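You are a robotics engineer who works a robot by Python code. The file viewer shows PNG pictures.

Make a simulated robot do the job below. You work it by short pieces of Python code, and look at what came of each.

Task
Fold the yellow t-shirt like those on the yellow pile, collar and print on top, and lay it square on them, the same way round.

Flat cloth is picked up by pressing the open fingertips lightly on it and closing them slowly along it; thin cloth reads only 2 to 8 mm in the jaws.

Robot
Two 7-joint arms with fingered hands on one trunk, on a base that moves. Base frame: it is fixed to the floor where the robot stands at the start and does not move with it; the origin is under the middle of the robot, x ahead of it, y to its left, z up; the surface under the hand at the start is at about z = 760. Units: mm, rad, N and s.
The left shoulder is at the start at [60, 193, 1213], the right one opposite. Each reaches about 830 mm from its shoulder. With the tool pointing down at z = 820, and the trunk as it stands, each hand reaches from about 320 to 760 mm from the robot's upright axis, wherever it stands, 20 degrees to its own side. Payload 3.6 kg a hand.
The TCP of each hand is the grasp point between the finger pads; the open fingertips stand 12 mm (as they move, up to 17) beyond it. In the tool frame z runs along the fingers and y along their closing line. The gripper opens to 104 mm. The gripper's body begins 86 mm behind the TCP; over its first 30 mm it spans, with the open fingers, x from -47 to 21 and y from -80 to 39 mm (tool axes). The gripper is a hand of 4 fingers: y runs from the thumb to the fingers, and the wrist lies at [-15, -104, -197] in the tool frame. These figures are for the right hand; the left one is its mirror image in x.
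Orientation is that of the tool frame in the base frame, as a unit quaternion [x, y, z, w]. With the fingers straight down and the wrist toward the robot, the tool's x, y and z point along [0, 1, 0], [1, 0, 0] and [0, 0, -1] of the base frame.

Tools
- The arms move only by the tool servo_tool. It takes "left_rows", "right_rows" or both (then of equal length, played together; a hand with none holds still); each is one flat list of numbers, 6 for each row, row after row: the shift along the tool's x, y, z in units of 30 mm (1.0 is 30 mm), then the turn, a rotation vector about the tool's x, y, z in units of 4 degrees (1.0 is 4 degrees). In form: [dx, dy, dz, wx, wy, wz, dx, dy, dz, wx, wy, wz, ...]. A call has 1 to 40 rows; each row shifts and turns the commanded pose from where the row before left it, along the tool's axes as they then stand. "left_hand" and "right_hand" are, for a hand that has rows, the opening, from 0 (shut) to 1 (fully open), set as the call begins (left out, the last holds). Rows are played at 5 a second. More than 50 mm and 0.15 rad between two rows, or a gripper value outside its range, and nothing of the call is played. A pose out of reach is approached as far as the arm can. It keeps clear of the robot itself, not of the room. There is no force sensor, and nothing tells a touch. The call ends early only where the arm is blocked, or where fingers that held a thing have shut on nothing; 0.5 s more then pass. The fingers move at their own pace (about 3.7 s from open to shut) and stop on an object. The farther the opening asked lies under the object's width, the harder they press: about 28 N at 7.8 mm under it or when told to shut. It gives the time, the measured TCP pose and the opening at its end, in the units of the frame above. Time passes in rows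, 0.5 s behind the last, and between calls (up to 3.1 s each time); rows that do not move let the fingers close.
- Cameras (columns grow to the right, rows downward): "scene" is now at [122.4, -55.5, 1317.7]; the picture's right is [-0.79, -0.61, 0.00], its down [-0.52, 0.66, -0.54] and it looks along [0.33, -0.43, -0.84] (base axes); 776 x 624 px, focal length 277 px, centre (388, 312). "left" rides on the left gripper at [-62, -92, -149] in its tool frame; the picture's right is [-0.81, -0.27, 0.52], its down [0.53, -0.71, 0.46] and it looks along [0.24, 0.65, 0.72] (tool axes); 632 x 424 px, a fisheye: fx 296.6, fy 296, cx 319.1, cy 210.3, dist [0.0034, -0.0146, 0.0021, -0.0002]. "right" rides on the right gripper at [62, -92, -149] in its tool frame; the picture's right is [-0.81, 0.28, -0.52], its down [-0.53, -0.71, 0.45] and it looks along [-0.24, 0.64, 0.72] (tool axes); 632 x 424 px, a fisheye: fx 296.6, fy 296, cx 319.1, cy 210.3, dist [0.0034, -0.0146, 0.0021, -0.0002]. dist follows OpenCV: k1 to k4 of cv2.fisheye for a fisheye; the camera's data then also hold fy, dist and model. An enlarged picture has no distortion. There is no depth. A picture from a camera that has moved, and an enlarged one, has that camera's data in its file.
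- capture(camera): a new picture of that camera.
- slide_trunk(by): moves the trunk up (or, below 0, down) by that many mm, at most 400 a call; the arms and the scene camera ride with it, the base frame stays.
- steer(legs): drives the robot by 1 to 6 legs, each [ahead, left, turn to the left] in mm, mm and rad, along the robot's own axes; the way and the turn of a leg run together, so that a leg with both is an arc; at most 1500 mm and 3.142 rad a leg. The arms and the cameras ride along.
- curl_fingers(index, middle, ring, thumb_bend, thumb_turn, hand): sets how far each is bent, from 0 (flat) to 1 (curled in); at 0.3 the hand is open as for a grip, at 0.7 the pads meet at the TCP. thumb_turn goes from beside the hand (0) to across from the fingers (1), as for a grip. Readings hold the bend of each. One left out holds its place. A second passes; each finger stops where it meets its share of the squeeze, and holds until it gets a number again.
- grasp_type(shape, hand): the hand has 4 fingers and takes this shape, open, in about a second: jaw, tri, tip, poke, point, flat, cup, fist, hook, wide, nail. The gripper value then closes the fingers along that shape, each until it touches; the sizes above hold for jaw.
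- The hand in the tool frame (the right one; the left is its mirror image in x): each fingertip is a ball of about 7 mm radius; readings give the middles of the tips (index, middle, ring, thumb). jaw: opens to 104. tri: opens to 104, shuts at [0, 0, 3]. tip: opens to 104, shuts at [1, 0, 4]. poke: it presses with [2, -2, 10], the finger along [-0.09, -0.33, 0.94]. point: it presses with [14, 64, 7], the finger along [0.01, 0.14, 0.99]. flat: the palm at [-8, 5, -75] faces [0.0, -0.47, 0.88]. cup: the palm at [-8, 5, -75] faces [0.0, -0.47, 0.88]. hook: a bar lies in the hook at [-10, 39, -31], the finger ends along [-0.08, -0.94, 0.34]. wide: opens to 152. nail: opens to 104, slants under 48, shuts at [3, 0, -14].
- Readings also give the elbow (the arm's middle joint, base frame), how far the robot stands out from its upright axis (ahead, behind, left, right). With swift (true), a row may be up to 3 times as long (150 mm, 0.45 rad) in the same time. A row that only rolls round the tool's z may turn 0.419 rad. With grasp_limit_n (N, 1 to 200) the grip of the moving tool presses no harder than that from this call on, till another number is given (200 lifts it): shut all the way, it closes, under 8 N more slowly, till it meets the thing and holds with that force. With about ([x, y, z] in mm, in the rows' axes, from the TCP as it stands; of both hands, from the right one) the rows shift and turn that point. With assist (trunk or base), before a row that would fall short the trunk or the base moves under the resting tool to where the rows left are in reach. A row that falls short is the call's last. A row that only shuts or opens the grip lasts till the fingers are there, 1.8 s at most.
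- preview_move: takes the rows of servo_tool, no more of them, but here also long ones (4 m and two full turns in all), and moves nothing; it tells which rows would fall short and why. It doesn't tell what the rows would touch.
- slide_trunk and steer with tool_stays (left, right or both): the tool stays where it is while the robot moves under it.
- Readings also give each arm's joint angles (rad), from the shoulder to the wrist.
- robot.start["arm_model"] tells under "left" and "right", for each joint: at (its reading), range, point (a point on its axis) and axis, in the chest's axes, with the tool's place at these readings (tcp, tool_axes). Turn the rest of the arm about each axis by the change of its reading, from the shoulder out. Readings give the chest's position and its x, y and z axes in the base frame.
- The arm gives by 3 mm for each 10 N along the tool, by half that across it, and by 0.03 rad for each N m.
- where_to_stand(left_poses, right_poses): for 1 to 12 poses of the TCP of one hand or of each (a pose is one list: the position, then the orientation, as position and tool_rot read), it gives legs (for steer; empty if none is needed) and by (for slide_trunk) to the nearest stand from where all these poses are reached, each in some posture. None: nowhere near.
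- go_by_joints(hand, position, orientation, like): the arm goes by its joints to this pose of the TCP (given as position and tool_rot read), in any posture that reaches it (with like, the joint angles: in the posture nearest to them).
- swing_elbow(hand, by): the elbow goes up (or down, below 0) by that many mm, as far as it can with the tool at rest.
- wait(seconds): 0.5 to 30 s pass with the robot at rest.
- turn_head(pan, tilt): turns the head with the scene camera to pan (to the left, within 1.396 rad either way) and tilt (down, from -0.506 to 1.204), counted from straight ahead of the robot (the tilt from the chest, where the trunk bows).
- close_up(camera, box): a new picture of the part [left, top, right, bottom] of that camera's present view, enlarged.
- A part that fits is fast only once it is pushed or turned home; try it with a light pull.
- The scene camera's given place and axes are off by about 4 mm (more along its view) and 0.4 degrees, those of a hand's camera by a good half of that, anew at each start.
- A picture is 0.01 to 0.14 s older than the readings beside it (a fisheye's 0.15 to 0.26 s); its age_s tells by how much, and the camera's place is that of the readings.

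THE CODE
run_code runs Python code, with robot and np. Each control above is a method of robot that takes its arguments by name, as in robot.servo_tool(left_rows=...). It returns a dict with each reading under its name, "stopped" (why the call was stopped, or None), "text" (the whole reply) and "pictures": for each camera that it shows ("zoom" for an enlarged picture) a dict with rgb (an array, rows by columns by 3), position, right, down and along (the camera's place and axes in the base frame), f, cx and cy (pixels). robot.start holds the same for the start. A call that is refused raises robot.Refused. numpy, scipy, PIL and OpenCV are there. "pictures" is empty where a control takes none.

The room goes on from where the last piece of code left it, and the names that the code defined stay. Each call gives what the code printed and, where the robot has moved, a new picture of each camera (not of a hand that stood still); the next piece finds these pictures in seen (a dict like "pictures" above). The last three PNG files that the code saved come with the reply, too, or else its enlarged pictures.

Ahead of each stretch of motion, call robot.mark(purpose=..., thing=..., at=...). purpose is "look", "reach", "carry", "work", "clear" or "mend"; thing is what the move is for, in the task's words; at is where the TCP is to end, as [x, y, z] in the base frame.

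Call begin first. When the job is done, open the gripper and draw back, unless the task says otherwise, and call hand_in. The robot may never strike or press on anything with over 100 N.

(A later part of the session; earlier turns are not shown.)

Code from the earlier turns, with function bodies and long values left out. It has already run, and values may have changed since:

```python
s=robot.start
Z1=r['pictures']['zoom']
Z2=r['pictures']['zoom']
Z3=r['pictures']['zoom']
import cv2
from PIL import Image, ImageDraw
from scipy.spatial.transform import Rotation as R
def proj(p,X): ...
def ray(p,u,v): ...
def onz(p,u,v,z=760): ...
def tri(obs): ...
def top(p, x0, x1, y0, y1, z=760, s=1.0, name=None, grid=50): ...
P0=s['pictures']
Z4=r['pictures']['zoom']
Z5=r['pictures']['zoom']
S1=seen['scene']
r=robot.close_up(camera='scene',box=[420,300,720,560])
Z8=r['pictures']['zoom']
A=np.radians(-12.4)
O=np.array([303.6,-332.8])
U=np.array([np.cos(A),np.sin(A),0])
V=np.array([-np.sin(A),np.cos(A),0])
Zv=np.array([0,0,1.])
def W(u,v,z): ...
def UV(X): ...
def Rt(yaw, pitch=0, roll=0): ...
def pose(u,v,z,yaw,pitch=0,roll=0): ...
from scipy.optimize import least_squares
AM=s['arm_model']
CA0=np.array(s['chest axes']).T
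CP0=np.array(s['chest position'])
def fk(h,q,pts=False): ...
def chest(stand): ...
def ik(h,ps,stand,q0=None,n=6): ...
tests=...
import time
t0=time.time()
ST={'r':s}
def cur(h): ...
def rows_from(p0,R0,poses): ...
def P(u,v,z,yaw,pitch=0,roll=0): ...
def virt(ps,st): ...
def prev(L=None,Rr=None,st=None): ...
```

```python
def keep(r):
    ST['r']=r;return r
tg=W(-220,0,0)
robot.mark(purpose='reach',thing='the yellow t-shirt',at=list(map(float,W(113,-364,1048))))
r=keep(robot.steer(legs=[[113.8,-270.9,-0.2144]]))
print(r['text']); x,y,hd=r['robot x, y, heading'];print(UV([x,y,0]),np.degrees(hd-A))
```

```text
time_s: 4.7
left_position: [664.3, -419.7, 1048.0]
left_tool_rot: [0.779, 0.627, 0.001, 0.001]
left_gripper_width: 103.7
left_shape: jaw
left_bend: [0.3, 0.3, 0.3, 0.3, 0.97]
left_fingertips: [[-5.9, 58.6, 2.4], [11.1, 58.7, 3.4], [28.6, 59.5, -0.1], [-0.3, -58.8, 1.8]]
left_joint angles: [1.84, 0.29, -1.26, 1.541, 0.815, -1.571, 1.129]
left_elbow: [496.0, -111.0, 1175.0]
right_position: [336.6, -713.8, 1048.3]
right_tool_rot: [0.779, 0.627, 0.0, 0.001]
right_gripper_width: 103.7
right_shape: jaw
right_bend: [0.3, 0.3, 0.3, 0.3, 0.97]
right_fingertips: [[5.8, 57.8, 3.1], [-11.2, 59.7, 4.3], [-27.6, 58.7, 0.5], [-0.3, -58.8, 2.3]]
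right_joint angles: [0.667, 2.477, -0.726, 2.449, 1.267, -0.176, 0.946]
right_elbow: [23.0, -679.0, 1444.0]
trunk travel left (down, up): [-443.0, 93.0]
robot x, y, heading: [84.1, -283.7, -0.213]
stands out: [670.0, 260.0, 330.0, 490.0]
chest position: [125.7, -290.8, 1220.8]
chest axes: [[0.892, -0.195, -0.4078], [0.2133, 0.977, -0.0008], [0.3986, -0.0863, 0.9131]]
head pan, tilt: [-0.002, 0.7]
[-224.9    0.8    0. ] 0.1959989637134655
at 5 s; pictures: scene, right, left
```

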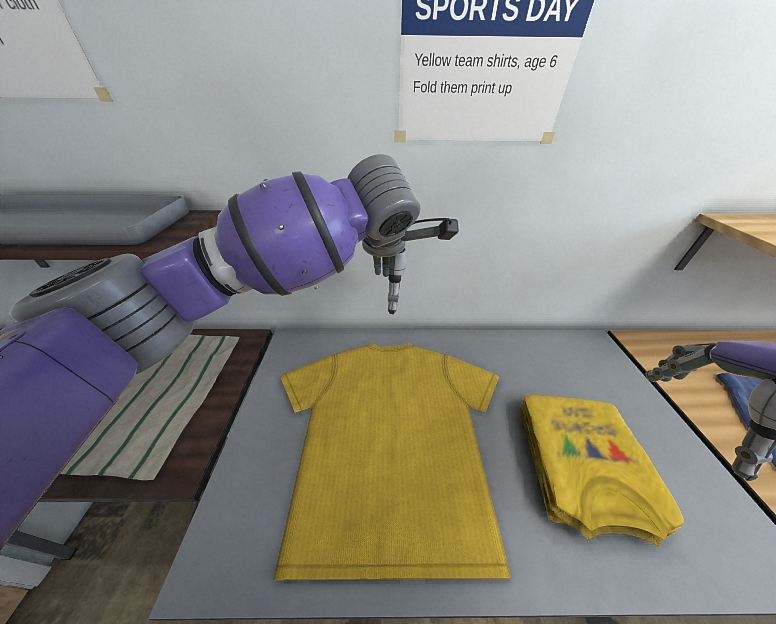

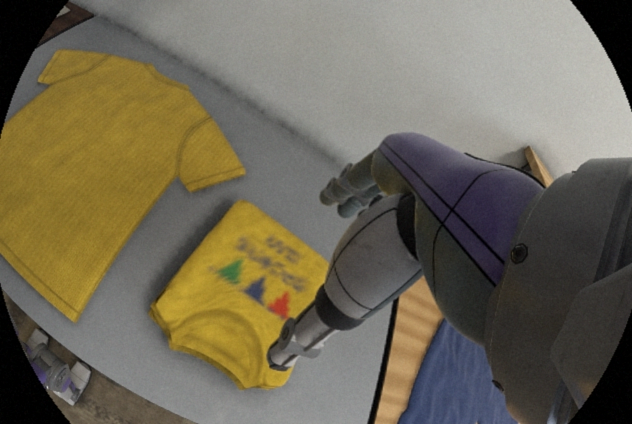

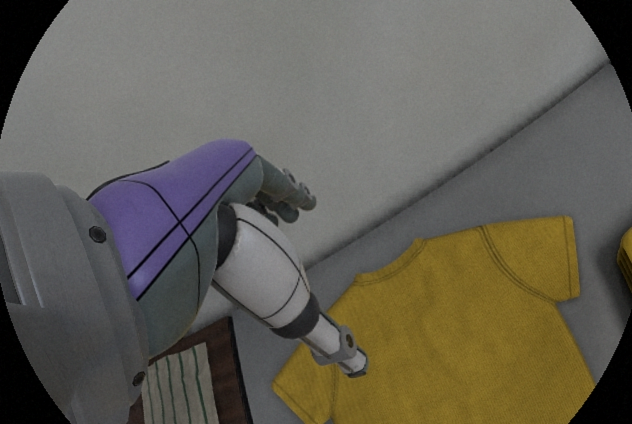

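```python
def topuv(p,u0,u1,v0,v1,z=762,s=1.5,name=None,grid=50,marks=None):
    H=int((u1-u0)*s);Wd=int((v1-v0)*s)
    uu=u1-np.arange(H)/s; vv=v1-np.arange(Wd)/s
    X=np.array([O[0],O[1],z])+uu[:,None,None]*U+vv[None,:,None]*V
    uv=proj(p,X).astype(np.float32)
    im=cv2.remap(np.ascontiguousarray(p['rgb']),uv[...,0],uv[...,1],cv2.INTER_CUBIC)
    if name:
        I=Image.fromarray(im);D=ImageDraw.Draw(I,'RGBA')
        if grid:
            for x in range(int(np.ceil(u0/grid))*grid,int(u1),grid):
                D.line([(0,(u1-x)*s),(Wd,(u1-x)*s)],fill=(0,255,255,60));D.text((2,(u1-x)*s),str(x),fill=(255,255,255))
            for y in range(int(np.ceil(v0/grid))*grid,int(v1),grid):
                D.line([((v1-y)*s,0),((v1-y)*s,H)],fill=(0,255,255,60));D.text(((v1-y)*s+2,2),str(y),fill=(255,255,255))
        for m in marks or []:
            a,b=(v1-m[1])*s,(u1-m[0])*s;D.ellipse([a-3,b-3,a+3,b+3],outline=(255,0,0,255))
        I.save(name)
    return im
def zoom(c,box): return robot.close_up(camera=c,box=box)['pictures']['zoom']
S2=dict(seen)
Za=zoom('scene',[500,380,700,560]);Zb=zoom('right',[130,185,350,405]);Zc=zoom('scene',[240,325,540,605])
Image.fromarray(Za['rgb']).save('a.png');Image.fromarray(Zb['rgb']).save('b.png')
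topuv(Zc,-50,550,-320,320,z=763,name='c.png')
```

```text
at 5 s; pictures: a.png, b.png, c.png
```

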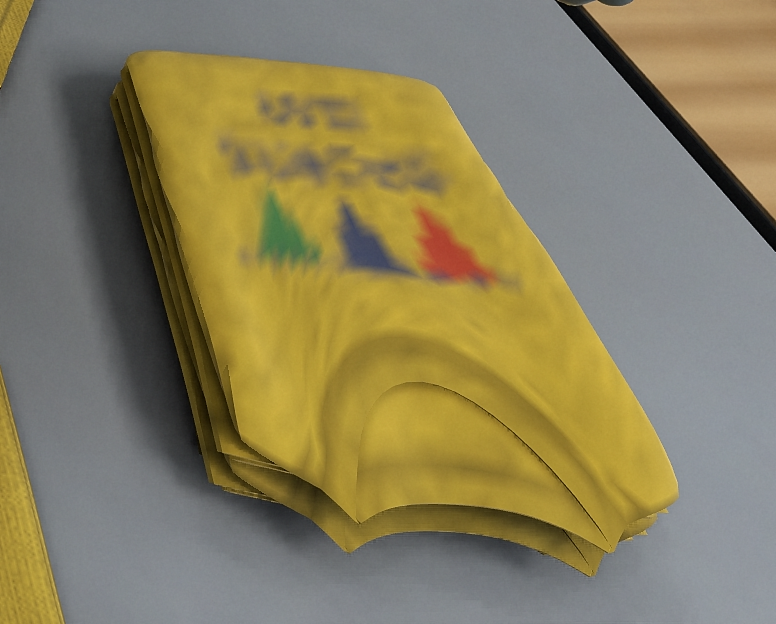

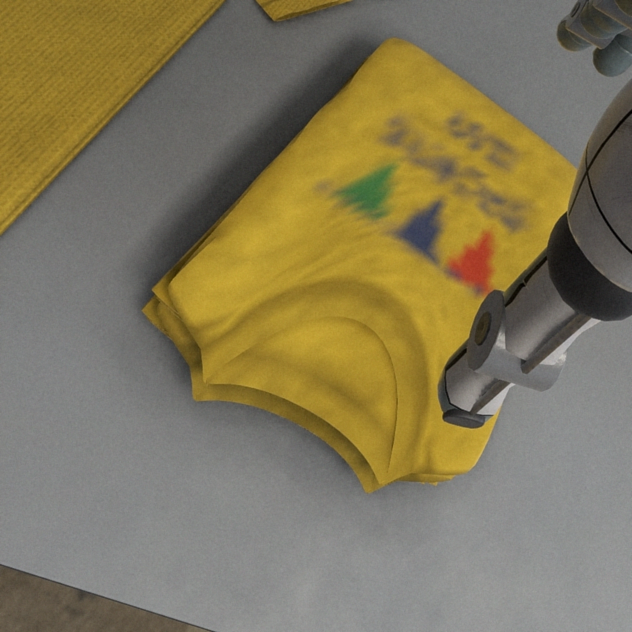

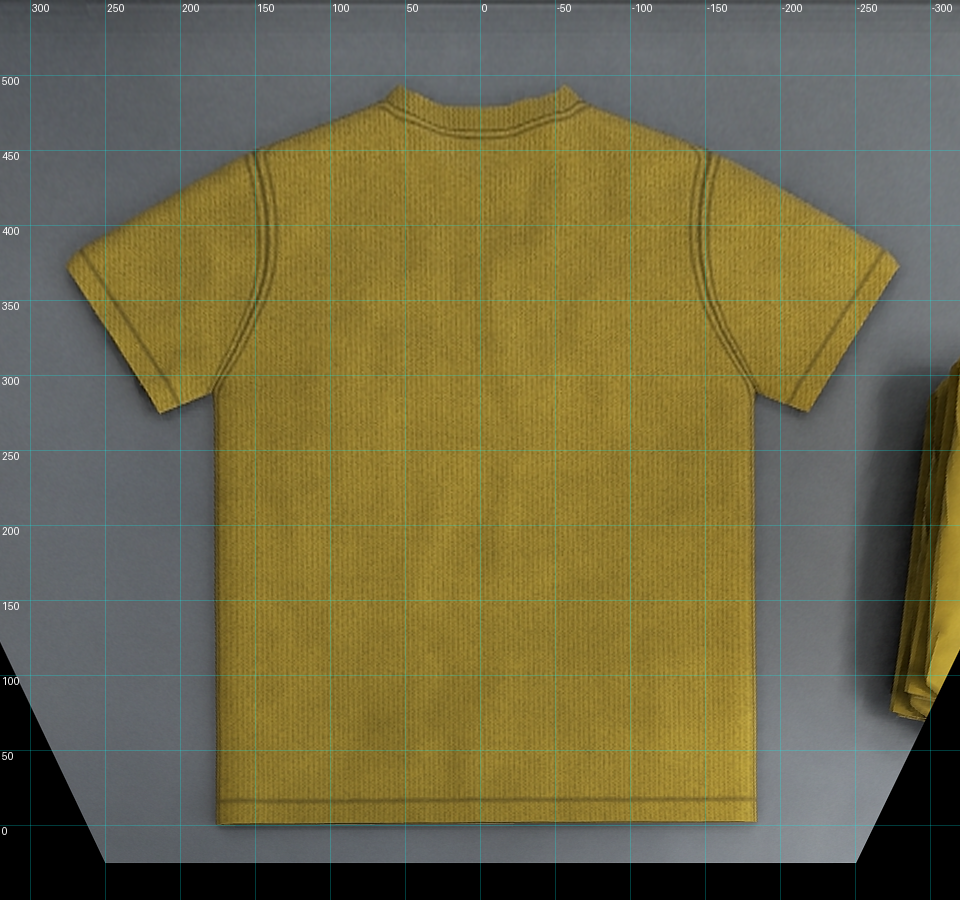

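```python
def T(obs):
    X,e=tri(obs);return UV(X),np.round(e,1)
print('colL',*T([(Za,358,522),(Zb,205,383),(Z1,449,442),(Z3,130,452)]))
print('colR',*T([(Za,612,552),(Zb,389,484),(Z1,607,360),(Z3,275,593)]))
print('colL2',*T([(Za,349,552),(Zb,196,401),(Z1,451,482),(Z3,102,461)]))
print('NL',*T([(Za,241,440),(Zb,166,291),(Z1,340,436),(Z3,100,345)]))
print('NLbot',*T([(Za,210,483),(Zb,142,311),(Z1,312,501),(Z3,48,349)]))
print('FL',*T([(Za,133,54),(Zb,392,39),(Z3,210,60)]))
print('FR',*T([(Za,434,85),(Z1,352,97),(Z3,382,245)]))
print('NR',*T([(Za,677,495),(Zb,472,469),(Z1,632,297),(Z3,345,595)]))
print('green',*T([(Za,272,189),(Zb,394,164),(Z1,272,248),(Z3,234,210)]))
print('red',*T([(Za,418,206),(Zb,490,230),(Z1,386,198),(Z3,316,298)]))
# shirt corners in hand cameras
Zd=zoom('right',[0,30,260,330]);Ze=zoom('left',[250,180,632,424])
topuv(Zd,-50,550,-320,320,z=763,name='a.png');topuv(S2['left'],200,550,-320,320,z=763,name='b.png')
topuv(Za,20,350,-530,-250,z=808,s=2.5,name='c.png')
```

```text
colL [  54.7 -322.2  796.8] [3.7 0.7 4.5 8. ]
colR [  46.1 -436.6  791.9] [ 6.1  1.6  6.  10.6]
colL2 [  47.9 -324.3  775.1] [3.6 0.4 4.7 8.2]
NL [  84.7 -279.6  804. ] [3.6 0.4 5.6 8.7]
NLbot [  78.4 -272.3  769.6] [ 4.2  2.3 10.4  9.7]
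FL [ 290.1 -304.7  812.2] [4.6 2.  2.8]
FR [ 260.  -472.2  819.2] [2.3 7.1 8.4]
NR [  66.2 -479.4  798. ] [ 7.2  2.3  6.8 11.9]
green [ 206.1 -352.7  805.9] [3.7 2.4 5.  7. ]
red [ 199.  -434.7  803. ] [5.6 3.1 5.1 8.1]
at 5 s; pictures: a.png, b.png, c.png
```

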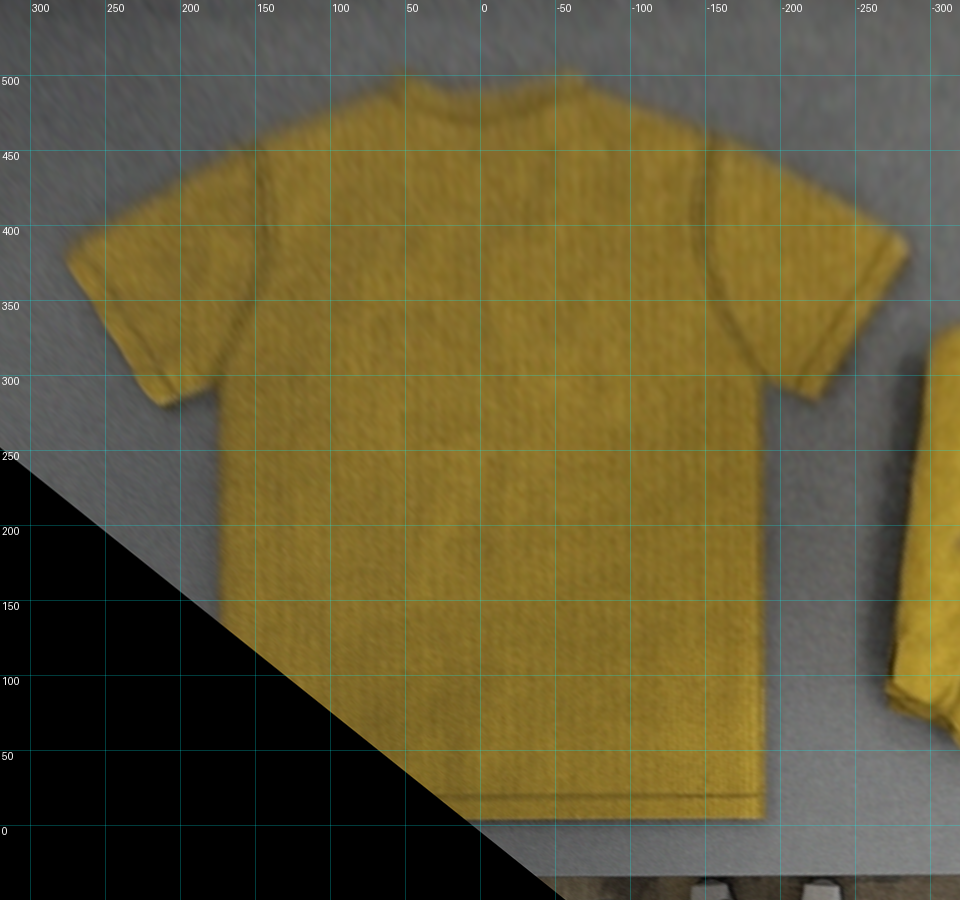

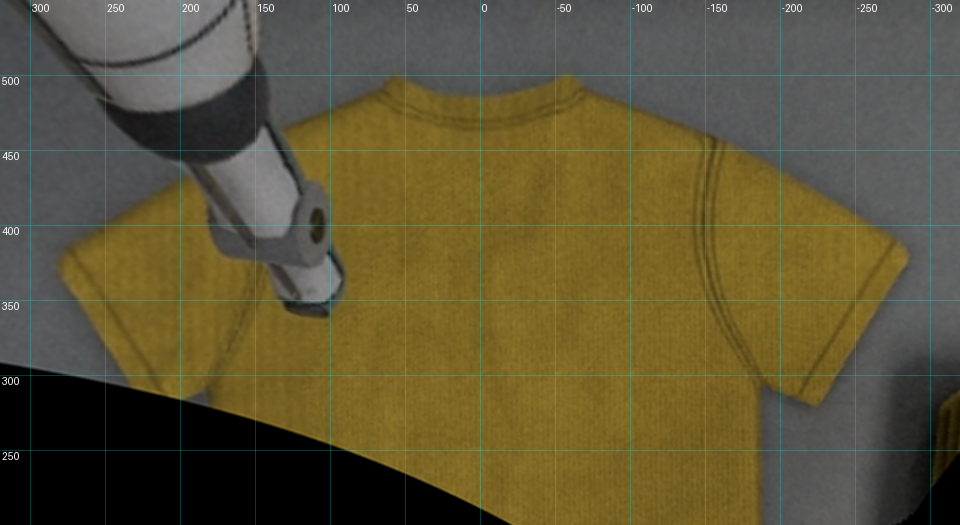

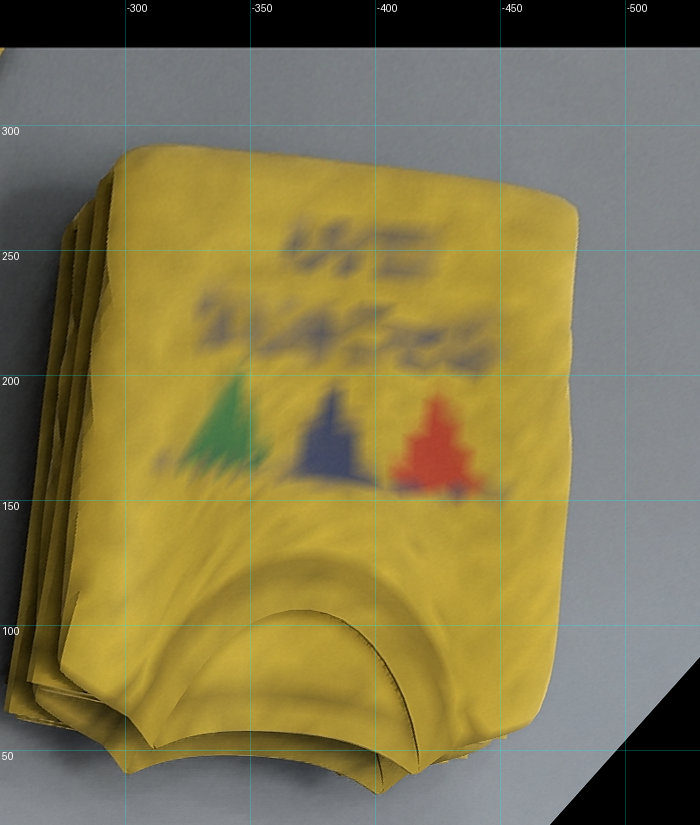

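```python
from scipy.interpolate import PchipInterpolator, CubicSpline
def par(h):
    p,Rr=cur(h);x=UV(p)
    # recover yaw,pitch,roll
    M=(Rt(0).inv()*Rr)
    a=M.as_euler('ZXY',degrees=True)
    return np.array([*x,-a[0],-a[1],a[2]])
def path(wps,n,ease=True,kind='cubic',ts=None):
    wps=np.array([list(w)+[0]*(6-len(w)) for w in wps],float)
    if ts is None:
        d=np.sqrt((np.diff(wps[:,:3],axis=0)**2).sum(1)+((np.diff(wps[:,3:],axis=0)*4)**2).sum(1))+1e-6
        ts=np.r_[0,np.cumsum(d)]/d.sum()
    f=(CubicSpline(ts,wps,bc_type='natural') if kind=='cubic' and len(wps)>2 else PchipInterpolator(ts,wps))
    t=np.arange(1,n+1)/n
    if ease:
        g=np.linspace(0,1,401);vv=np.minimum(1,np.minimum(g,1-g)/0.2+0.15);c=np.r_[0,np.cumsum((vv[1:]+vv[:-1])/2)];t=np.interp(t,g,c/c[-1])
    return f(t)
CMD={}
def mk(h,pp):
    p0,R0=P(*CMD[h]) if h in CMD else cur(h)
    return rows_from(p0,R0,[P(*q) for q in pp])
def chk(rows):
    a=np.array(rows).reshape(-1,6);return round(np.linalg.norm(a[:,:3],axis=1).max()*30,1),round(np.linalg.norm(a[:,3:],axis=1).max()*np.radians(4),3)
def pv(L=None,Rr=None):
    kw={}
    if L is not None: kw['left_rows']=mk('left',L)
    if Rr is not None: kw['right_rows']=mk('right',Rr)
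    print({k:chk(v) for k,v in kw.items()});t=robot.preview_move(**kw)['text'];print('\n'.join(l for l in t.split('\n') if 'fingertips' not in l))
def show(r):
    print('stopped',r['stopped'],'t',r['time_s'])
    for h in('left','right'):
        print(h,par(h),'cmd',np.array(CMD.get(h,[])),'w',r[h+'_gripper_width'],'tips',r[h+'_fingertips'],'q',r[h+'_joint angles'],'elb',UV(r[h+'_elbow']))
def go(L=None,Rr=None,lh=None,rh=None,**kw):
    if L is not None: kw['left_rows']=mk('left',L)
    if Rr is not None: kw['right_rows']=mk('right',Rr)
    if lh is not None: kw['left_hand']=lh
    if rh is not None: kw['right_hand']=rh
    r=keep(robot.servo_tool(**kw))
    if L is not None: CMD['left']=np.array(list(L[-1])+[0]*(6-len(L[-1])),float)
    if Rr is not None: CMD['right']=np.array(list(Rr[-1])+[0]*(6-len(Rr[-1])),float)
    show(r);return r
print(par('left'),par('right'))
q=[10,20,800,-70,25,10];p_,R_=P(*q);print((Rt(0).inv()*R_).as_euler('ZXY',degrees=True))
L1=path([par('left'),[372,170,920,-50],[372,240,800,-80]],24)
R1=path([par('right'),[150,-180,920,25],[75,70,860,68],[20,147,800,90]],24)
pv(L1,R1)
Lf=[[372,240,776,-80],[372,222,772,-80],[372,185,860,-80],[372,95,895,-78],[372,5,860,-75],[372,-30,790,-75,-10]]
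Rf=[[20,147,776,90],[20,129,772,90],[20,115,800,90,5],[20,95,810,90,15],[20,75,800,90,25],[20,60,790,90,35]]
pv(list(L1)+Lf,list(R1)+Rf)
```

```text
[ 370.9   -7.4 1048.     0.1    0.2    0. ] [ 114.  -365.  1048.3    0.1    0.1   -0.1]
[ 70. -25.  10.]
{'left_rows': (np.float64(17.9), np.float64(0.069)), 'right_rows': (np.float64(32.6), np.float64(0.093))}
every row is in reach
{'left_rows': (np.float64(96.6), np.float64(0.175)), 'right_rows': (np.float64(32.6), np.float64(0.175))}
every row is in reach
at 5 s; pictures: scene
```

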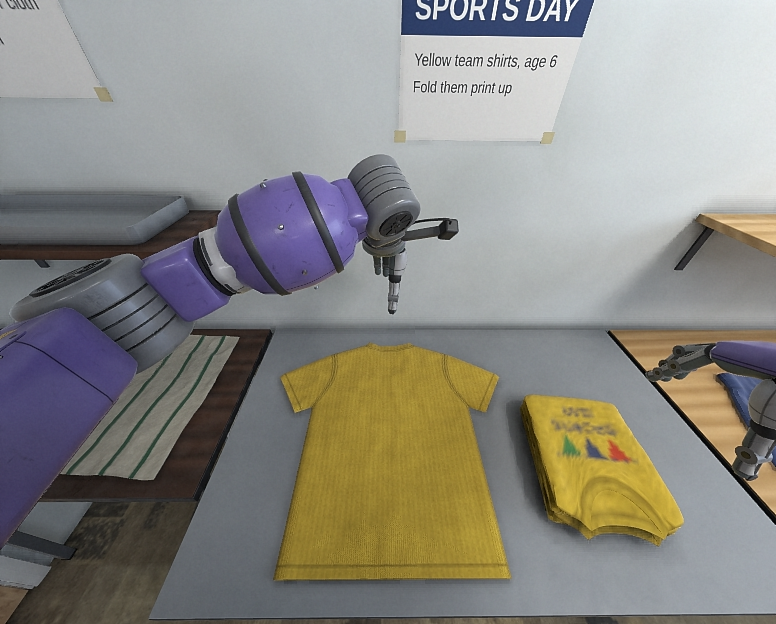

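```python
def mark(p,t,q): robot.mark(purpose=p,thing=t,at=[float(round(x,1)) for x in W(*q[:3])])
mark('reach','left sleeve and left hem corner of the yellow t-shirt',[372,240,776])
L1=path([par('left'),[372,170,920,-50],[372,240,795,-80]],22)
R1=path([par('right'),[150,-180,920,25],[75,70,860,68],[20,147,795,90]],22)
r=go(L1,R1,0.38,0.38)
```

```text
stopped None t 9.6
left [371.2 239.7 794.4 -79.8  -0.    0. ] cmd [372. 240. 795. -80.   0.   0.] w 40.0 tips [[-6.0, 27.2, 3.9], [10.7, 26.6, 3.4], [26.9, 27.5, -0.2], [-0.5, -28.0, 3.7]] q [1.473, 0.469, -1.049, 0.508, 1.791, -1.26, -1.614] elb [  94.3  313.4 1082. ]
right [ 19.4 146.  795.1  89.8   0.1  -0.2] cmd [ 20. 147. 795.  90.  -0.   0.] w 40.0 tips [[6.0, 26.8, 4.0], [-10.9, 27.5, 4.0], [-26.4, 26.9, -0.2], [-0.1, -28.2, 3.2]] q [0.876, 0.241, -1.302, 1.991, 0.609, -1.206, -0.143] elb [ -20.9 -238.3  938. ]
at 10 s; pictures: scene, right, left
```

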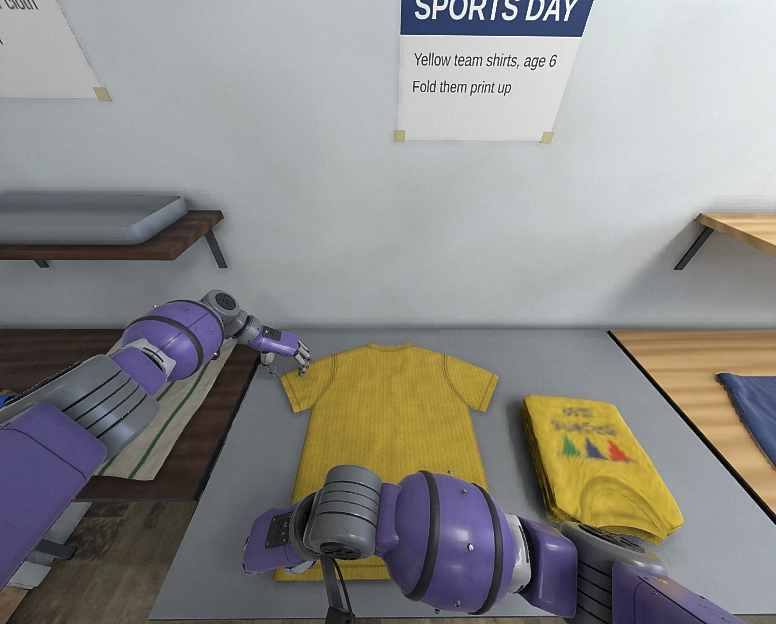

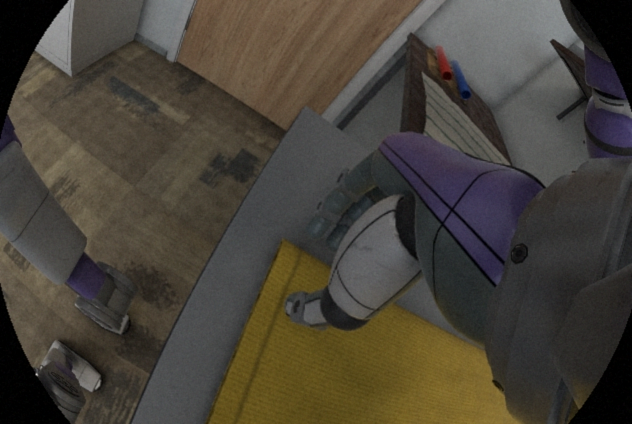

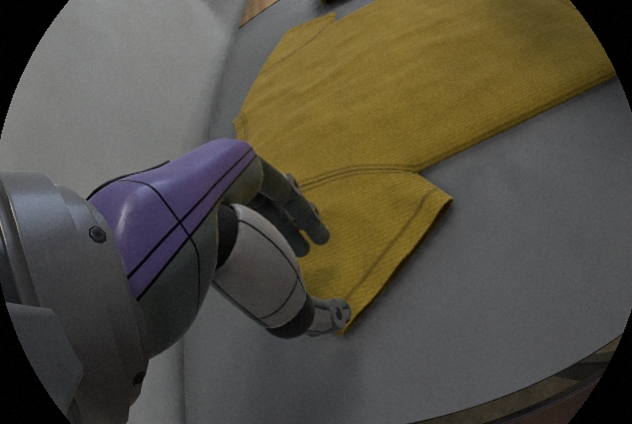

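```python
def tips(h):
    p,Rr=cur(h);return np.array([UV(p+Rr.apply(t)) for t in ST['r'][h+'_fingertips']])
S3=dict(seen)
Zf=zoom('right',[230,180,390,340]);Zg=zoom('left',[280,160,470,350])
print(tips('left'),tips('right'))
topuv(Zf,-40,100,80,220,z=763,s=5,name='a.png',grid=20,marks=tips('right'))
topuv(Zg,250,430,150,310,z=763,s=4,name='b.png',grid=20,marks=tips('left'))
print(T([(S3['right'],282,240),(Z8,*proj(Z8,W(2,177,763))),(Zc,*proj(Zc,W(1,176,763)))]))
print(T([(S3['left'],453,200),(Zc,*proj(Zc,W(275,213,763)))]))
```

```text
[[370.1 211.9 790.5]
 [386.4 215.4 791. ]
 [402.5 217.4 794.6]
 [365.7 267.2 790.7]] [[ 13.5 172.8 791.1]
 [ 30.4 173.4 791.2]
 [ 45.9 172.8 795.5]
 [ 19.4 117.8 791.8]]
Traceback (most recent call last):
  File "code14", line 7, in <module>
    topuv(Zf,-40,100,80,220,z=763,s=5,name='a.png',grid=20,marks=tips('right'))
    ~~~~~^^^^^^^^^^^^^^^^^^^^^^^^^^^^^^^^^^^^^^^^^^^^^^^^^^^^^^^^^^^^^^^^^^^^^^
  File "code10", line 15, in topuv
    for m in marks or []:
             ^^^^^^^^^^^
ValueError: The truth value of an array with more than one element is ambiguous. Use a.any() or a.all()
at 10 s; pictures: 037_zoom.png, 038_zoom.png
```

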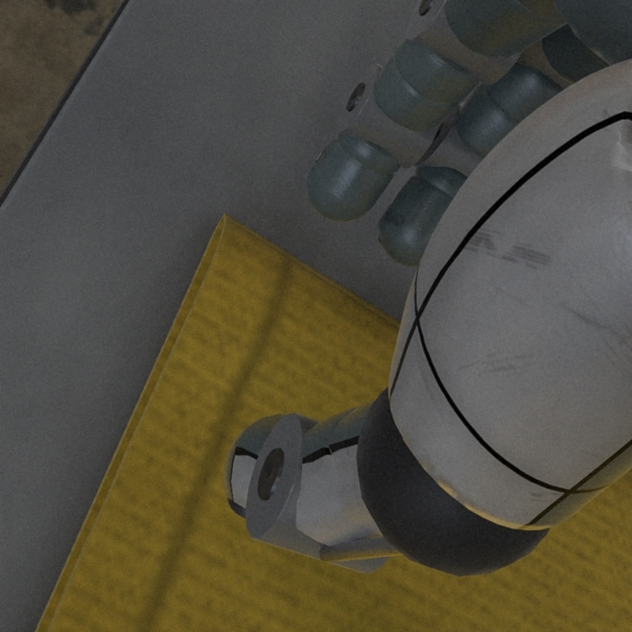

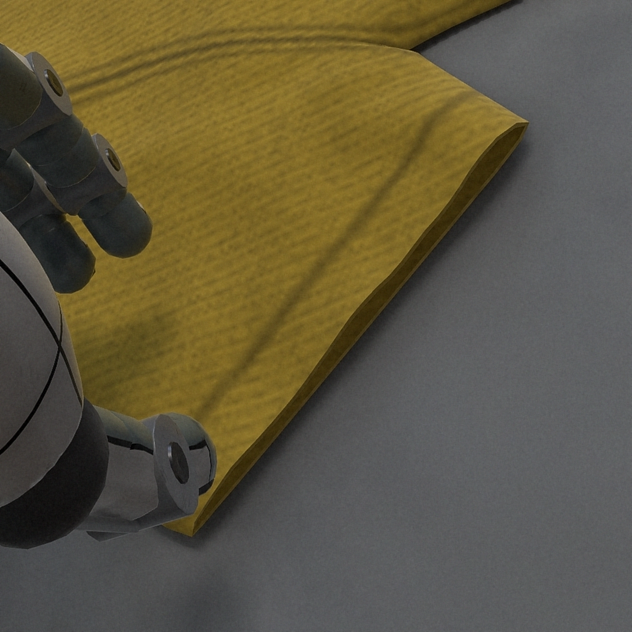

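```python
topuv(Zf,-40,100,80,220,z=764,s=5,name='a.png',grid=20,marks=list(tips('right')))
topuv(Zg,250,430,150,310,z=764,s=4,name='b.png',grid=20,marks=list(tips('left')))
print(T([(Zf,225,214),(Zc,*proj(Zc,W(1,176,763)))]))
print(T([(Zg,528,123),(Zc,*proj(Zc,W(275,213,763)))]))
print(T([(Zg,192,536),(Zc,*proj(Zc,W(372,275,763)))]))
```

```text
(array([  2.6, 178.6, 753.4]), array([0.7, 0.7]))
(array([278.6, 213.6, 759.4]), array([1.7, 1.7]))
(array([380.8, 278.7, 754.7]), array([2.3, 2.3]))
at 10 s; pictures: a.png, b.png
```

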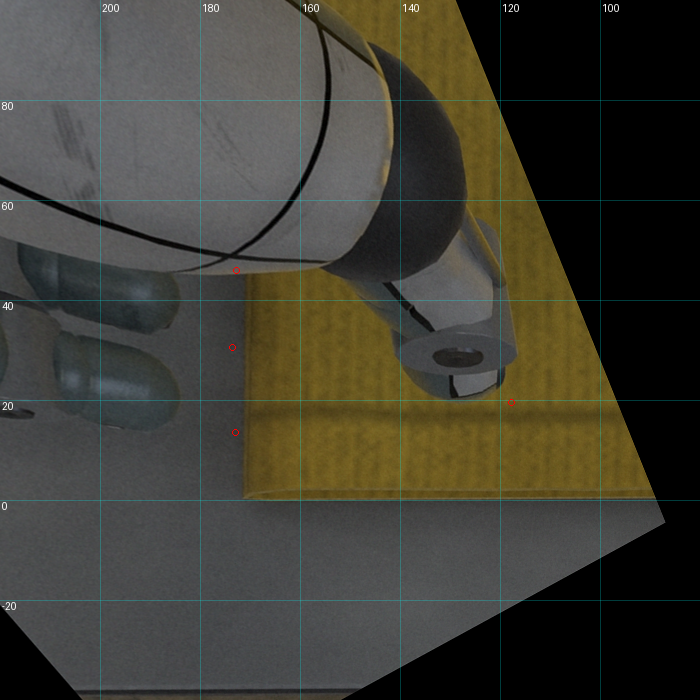

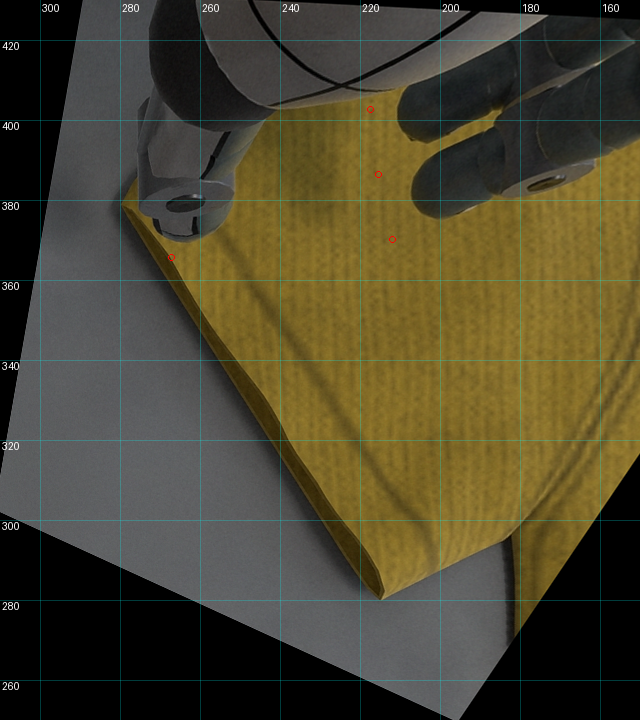

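```python
def pz(p,u,v,z=763): return tuple(proj(p,W(u,v,z)))
def pz8(a,b): return tuple(proj(Z8,np.array([900-b/1.3,-50-a/1.3,762])))
def cpx(a,b,u1=550,v1=320,s=1.5): return (u1-b/s,v1-a/s)
OBS={
'hemL':[('s',Z2,391,562),('r',Z4,136,430),('r',Zf,225,214),('s',Zc,*pz(Zc,*cpx(217,824))),('s',Z8,*pz8(140,729))],
'hemR':[('s',Z2,720,321),('s',Zc,*pz(Zc,*cpx(757,822))),('s',Z8,*pz8(593,827)),('r',Zd,*pz(Zd,*cpx(766,819)))],
'slL2':[('s',Z2,179,358),('r',Z4,407,209),('l',Z5,291,579),('l',Zg,528,123),('s',Zc,*pz(Zc,*cpx(160,413))),('s',Z8,*pz8(168,372))],
'slL1':[('s',Z2,65,323),('r',Z4,429,132),('l',Z5,217,538),('l',Zg,192,536),('s',Zc,*pz(Zc,*cpx(67,266))),('s',Z8,*pz8(117,233)),('l',S2['left'],*pz(S2['left'],*cpx(57,263)))],
'slR1':[('s',Z2,541,80),('s',Zc,*pz(Zc,*cpx(899,266))),('l',S2['left'],*pz(S2['left'],*cpx(910,256))),('r',Zd,*pz(Zd,*cpx(911,249)))],
'slR2':[('s',Z2,555,149),('s',Zc,*pz(Zc,*cpx(809,412))),('l',S2['left'],*pz(S2['left'],*cpx(819,406))),('r',Zb,273,21),('s',Z8,*pz8(714,491))],
'neckR':[('s',Z2,320,108),('s',Zc,*pz(Zc,*cpx(565,85))),('l',S2['left'],*pz(S2['left'],*cpx(568,74))),('s',Z8,*pz8(568,172))],
'colL':[('s',Za,358,522),('r',Zb,205,383),('s',Z1,449,442),('r',Z3,130,452)],
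'colR':[('s',Za,612,552),('r',Zb,389,484),('s',Z1,607,360),('r',Z3,275,593)],
'colL2':[('s',Za,349,552),('r',Zb,196,401),('s',Z1,451,482),('r',Z3,102,461)],
'NL':[('s',Za,241,440),('r',Zb,166,291),('s',Z1,340,436),('r',Z3,100,345)],
'green':[('s',Za,272,189),('r',Zb,394,164),('s',Z1,272,248),('r',Z3,234,210)],
'red':[('s',Za,418,206),('r',Zb,490,230),('s',Z1,386,198),('r',Z3,316,298)]}
RAW={'s':[P0['scene'],S1,S2['scene'],S3['scene']],'r':[P0['right'],S2['right'],S3['right']],'l':[P0['left'],S2['left'],S3['left']]}
def axes(p): return np.stack([p['right'],p['down'],p['along']],1)
def mount(c,p):
    raw=min(RAW[c],key=lambda q:np.linalg.norm(q['position']-p['position']));return axes(raw)
def corr(p,e,M):
    Rc=R.from_rotvec(M@e[3:6]/1000).as_matrix();q=dict(p)
    q['position']=p['position']+M@e[:3]
    for k in('right','down','along'): q[k]=Rc@p[k]
    return q
names=list(OBS);X0=np.array([tri([o[1:] for o in OBS[n]])[0] for n in names])
ci={'s':0,'r':1,'l':2};sig=np.array([[3,3,5,5,5,5],[1.7,1.7,3,3,3,3],[1.7,1.7,3,3,3,3]])
def res(x):
    E=x[:18].reshape(3,6);X=x[18:].reshape(-1,3);out=list((E/sig).ravel())
    for n,Xp in zip(names,X):
        for c,p,u,v in OBS[n]:
            q=corr(p,E[ci[c]],mount(c,p));d=Xp-q['position'];dist=np.linalg.norm(d)
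            out+=list(np.cross(d,ray(q,u,v))/(0.6+dist*0.0012))
    return np.array(out)
o=least_squares(res,np.r_[np.zeros(18),X0.ravel()],loss='soft_l1')
E=o.x[:18].reshape(3,6);print(E,np.sqrt(np.mean(o.fun**2)))
for n,Xp in zip(names,o.x[18:].reshape(-1,3)): print(n,UV(Xp))
```

```text
[[ 0.1 -2.  -5.   7.1  3.5 -6.7]
 [-0.1  0.9  1.8  1.3 -2.7  1.7]
 [ 0.3 -1.5  6.3  0.4  4.1  0.3]] 0.5372512834844311
hemL [  2.6 173.3 760.4]
hemR [   4.9 -190.1  761.6]
slL2 [280.5 211.5 761.5]
slL1 [378.6 274.7 763.2]
slR1 [ 381.8 -286.5  764.5]
slR2 [ 282.6 -225.2  763.1]
neckR [501.4 -60.7 764.9]
colL [  54.8 -321.3  805.8]
colR [  46.2 -433.3  802.5]
colL2 [  48.1 -323.2  784.7]
NL [  84.1 -279.7  812.3]
green [ 204.3 -351.   815. ]
red [ 196.9 -431.2  813.3]
at 10 s; pictures: none, as the robot has not moved
```

```python
def C(c,p,raw=None):
    k={'scene':'s','right':'r','left':'l'}[c]
    return corr(p,E[ci[k]],axes(raw if raw is not None else p))
L=path([CMD['left'],[376,235.5,783,-80],[376.3,235,772,-80]],6,kind='p')
Rr=path([CMD['right'],[21,146.5,783,90],[21,146.5,772,90]],6,kind='p')
r=go(L,Rr,None,0.33)
print(tips('left'),tips('right'))
Zf=zoom('right',[230,180,390,340]);Zg=zoom('left',[260,190,420,350])
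```

```text
stopped None t 10.9
left [374.2 233.6 780.1 -79.8   0.   -0.1] cmd [376.3 235.  772.  -80.    0.    0. ] w 40.0 tips [[-6.0, 27.2, 3.9], [10.7, 26.6, 3.4], [26.9, 27.5, -0.2], [-0.5, -28.0, 3.7]] q [1.522, 0.316, -0.986, 0.187, 1.751, -1.285, -1.787] elb [ 114.4  268.6 1091. ]
right [ 20.9 145.3 775.   89.8   0.3  -0.2] cmd [ 21.  146.5 772.   90.    0.    0. ] w 34.9 tips [[5.5, 23.8, 4.8], [-11.4, 23.3, 3.9], [-26.1, 25.5, 0.4], [0.0, -24.8, 3.0]] q [0.855, 0.25, -1.314, 1.936, 0.602, -1.143, -0.176] elb [ -26.6 -240.5  936. ]
[[373.1 205.8 776.2]
 [389.4 209.3 776.7]
 [405.5 211.3 780.2]
 [368.7 261.1 776.4]] [[ 15.5 169.1 770.3]
 [ 32.4 168.5 771.2]
 [ 47.1 170.7 774.8]
 [ 20.8 120.5 771.9]]
at 11 s; pictures: scene, right, left, 040_zoom.png, 041_zoom.png
```

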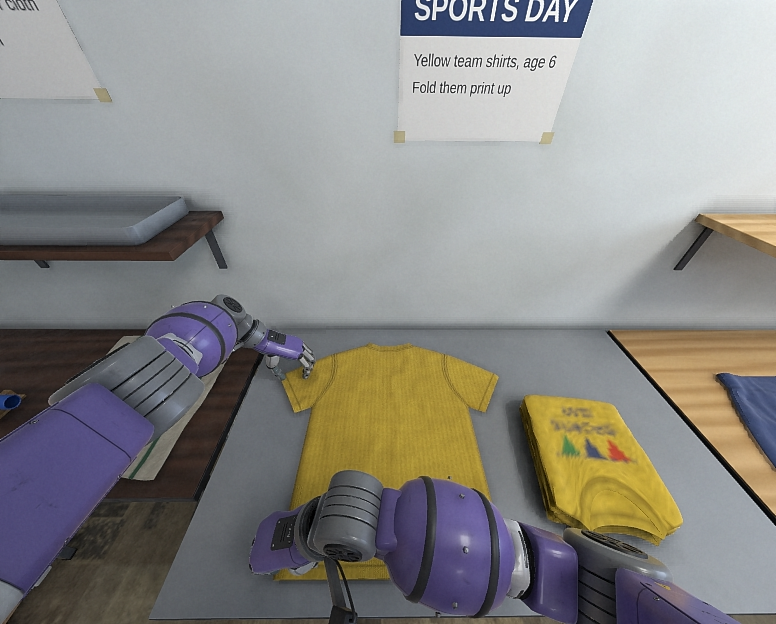

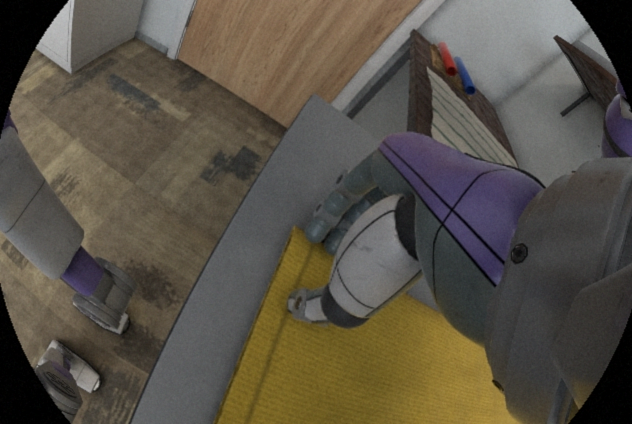

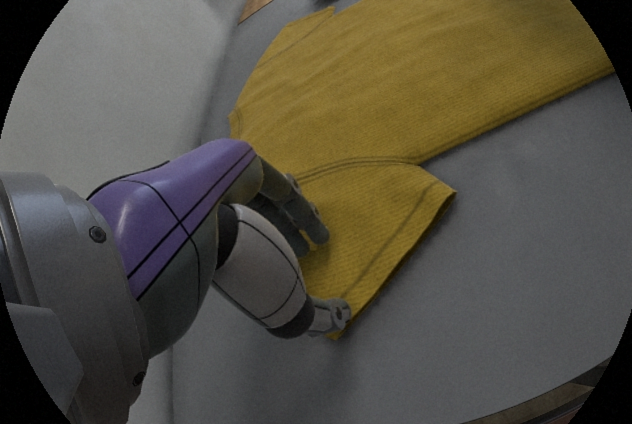

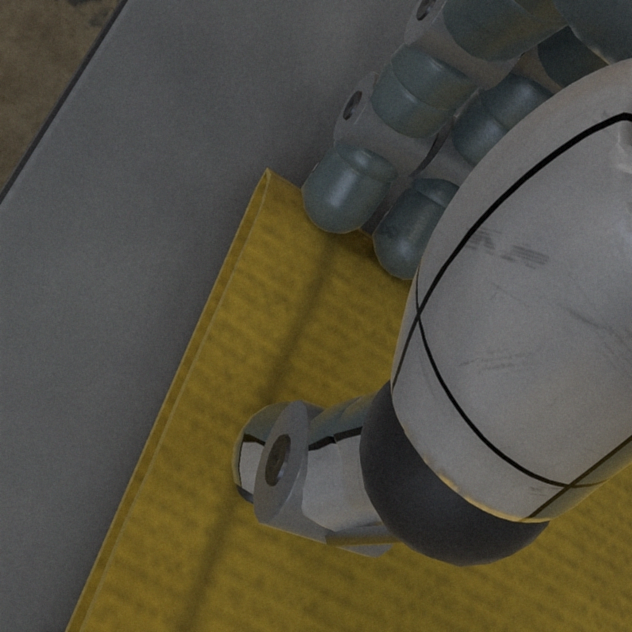

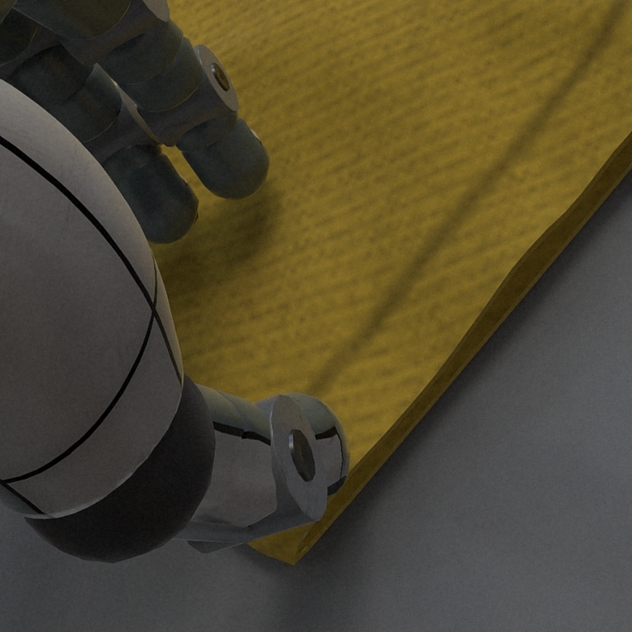

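```python
print(r['text'])
c=robot.capture(camera='left');print(c['text']);print(c['pictures']['left']['position'],r['pictures']['left']['position'])
Zg=zoom('scene',[250,325,330,400])
for d in (4,8,12): print(robot.preview_move(left_rows=[0,0,d/30,0,0,0])['text'])
```

```text
time_s: 10.9
left_position: [719.2, -185.0, 780.1]
left_tool_rot: [1.0, -0.019, -0.001, 0.0]
left_gripper_width: 40.0
left_shape: jaw
left_bend: [0.55, 0.55, 0.55, 0.54, 1.0]
left_fingertips: [[-6.0, 27.2, 3.9], [10.7, 26.6, 3.4], [26.9, 27.5, -0.2], [-0.5, -28.0, 3.7]]
left_joint angles: [1.522, 0.316, -0.986, 0.187, 1.751, -1.285, -1.787]
left_elbow: [473.0, -95.0, 1091.0]
left hand out of reach, approached as far as the arm can: row 5 (row 5: the arm is stretched; short by 6.0 mm and 0.0 rad)
right_position: [355.2, -195.4, 775.0]
right_tool_rot: [0.11, 0.994, 0.002, 0.002]
right_gripper_width: 34.9
right_shape: jaw
right_bend: [0.57, 0.57, 0.57, 0.56, 1.0]
right_fingertips: [[5.5, 23.8, 4.8], [-11.4, 23.3, 3.9], [-26.1, 25.5, 0.4], [0.0, -24.8, 3.0]]
right_joint angles: [0.855, 0.25, -1.314, 1.936, 0.602, -1.143, -0.176]
right_elbow: [226.0, -562.0, 936.0]
left joints allow a turn about the tool's z of: [0.0, 0.0]
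right joints allow a turn about the tool's z of: [1.222, -2.618]
trunk travel left (down, up): [-443.0, 93.0]
robot x, y, heading: [84.1, -284.0, -0.213]
stands out: [650.0, 260.0, 410.0, 300.0]
chest position: [125.6, -291.9, 1221.7]
chest axes: [[0.8927, -0.1949, -0.4064], [0.2133, 0.977, 0.0], [0.397, -0.0867, 0.9137]]
head pan, tilt: [-0.002, 0.7]
taken
Traceback (most recent call last):
  File "code18", line 3, in <module>
    c=robot.capture(camera='left');print(c['text']);print(c['pictures']['left']['position'],r['pictures']['left']['position'])
                                                                                            ~~~~~~~~~~~~~^^^^^^^^
KeyError: 'left'
at 11 s; pictures: none, as the robot has not moved
```

```python
print(L[-2],Rr[-2])
t=robot.preview_move(left_rows=[0]*6,right_rows=[0]*6);print(t)
for h in('left','right'):
    p,Rr_=cur(h);print([ (p+Rr_.apply(t)).round(1).tolist() for t in ST['r'][h+'_fingertips']])
```

```text
[376.3 235.  774.8 -80.    0.    0. ] [ 21.  146.5 774.5  90.    0.    0. ]
{'stopped': None, 'text': 'every row is in reach\nleft fingertips at the last pose, as now bent (base frame): [[712.0, -211.0, 776.0], [729.0, -212.0, 776.0], [745.0, -214.0, 780.0], [720.0, -157.0, 777.0]]\nright fingertips at the last pose, as now bent (base frame): [[355.0, -170.0, 771.0], [371.0, -174.0, 771.0], [387.0, -176.0, 775.0], [350.0, -219.0, 772.0]]', 'every row is in reach': '', 'left fingertips at the last pose, as now bent (base frame)': [[712.0, -211.0, 776.0], [729.0, -212.0, 776.0], [745.0, -214.0, 780.0], [720.0, -157.0, 777.0]], 'right fingertips at the last pose, as now bent (base frame)': [[355.0, -170.0, 771.0], [371.0, -174.0, 771.0], [387.0, -176.0, 775.0], [350.0, -219.0, 772.0]], 'pictures': {}}
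[[712.2, -212.0, 776.2], [728.9, -212.0, 776.7], [745.0, -213.5, 780.2], [719.8, -157.0, 776.4]]
[[355.1, -171.0, 770.3], [371.4, -175.1, 771.2], [386.2, -176.2, 774.8], [349.8, -219.6, 771.9]]
at 11 s; pictures: scene
```

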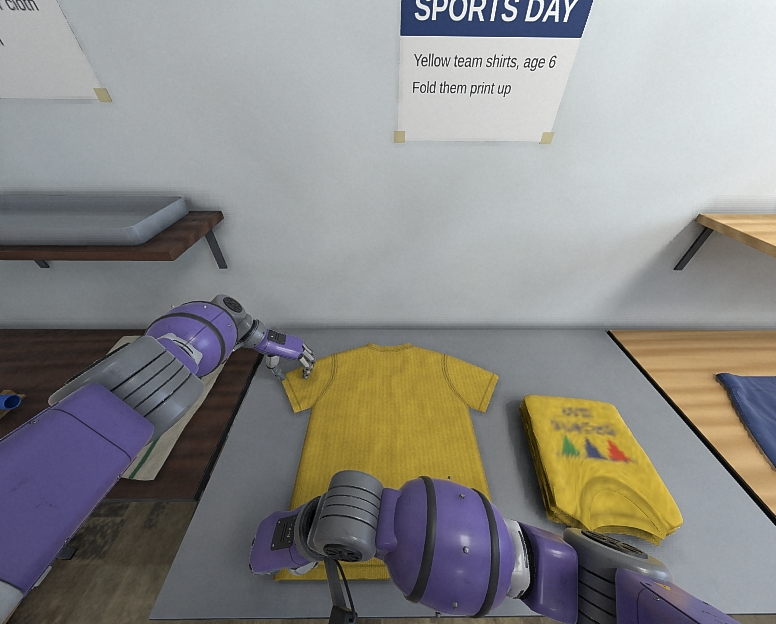

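```python
CMD['left']=np.array([374.4,234.2,780.1,-80,0,0]);CMD['right']=np.array([21,146.3,775,90,0,0.])
_go=go
def go(L=None,Rr=None,lh=None,rh=None,**kw):
    r=_go(L,Rr,lh,rh,**kw)
    for l in r['text'].split('\n'):
        if any(k in l for k in('reach','short','block','shut on','stopp')): print('!!',l)
    return r
L=[[376.5,234.8,779.5,-75],[377.5,235,777,-71],[377.5,235,774,-71],[377.5,235,772,-71]]
Rr=[[21,146.3,775,90],[21,146.3,774,90],[21,146.3,773,90],[21,146.3,772,90]]
t=robot.preview_move(left_rows=mk('left',L),right_rows=mk('right',Rr))['text'];print(t[:120])
if t.startswith('every'):
    r=go(L,Rr)
    print(tips('left'),tips('right'))
    Zf=zoom('right',[230,180,390,340]);Zg=zoom('left',[260,190,420,350])
```

```text
every row is in reach
left fingertips at the last pose, as now bent (base frame): [[719.0, -212.0, 768.0], [736.0, -210.
stopped None t 12.1
left [377.  234.1 773.4 -70.9   0.1  -0.3] cmd [377.5 235.  772.  -71.    0.    0. ] w 40.0 tips [[-6.0, 27.2, 3.9], [10.7, 26.6, 3.4], [26.9, 27.5, -0.2], [-0.5, -28.0, 3.7]] q [1.435, 0.475, -1.086, 0.534, 1.827, -1.121, -1.496] elb [  88.  314. 1071.]
right [ 20.8 145.4 772.6  89.8   0.1  -0.2] cmd [ 21.  146.3 772.   90.    0.    0. ] w 34.9 tips [[5.5, 23.8, 4.8], [-11.4, 23.3, 3.9], [-26.1, 25.5, 0.4], [0.0, -24.8, 3.0]] q [0.855, 0.248, -1.314, 1.93, 0.6, -1.14, -0.178] elb [ -26.6 -240.5  935. ]
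[[380.2 206.4 769.6]
 [395.8 212.5 770. ]
 [411.4 216.9 773.5]
 [367.4 260.4 769.7]] [[ 15.4 169.2 767.8]
 [ 32.3 168.6 768.8]
 [ 47.  170.7 772.4]
 [ 20.7 120.6 769.5]]
at 12 s; pictures: scene, left, 048_zoom.png, 049_zoom.png
```

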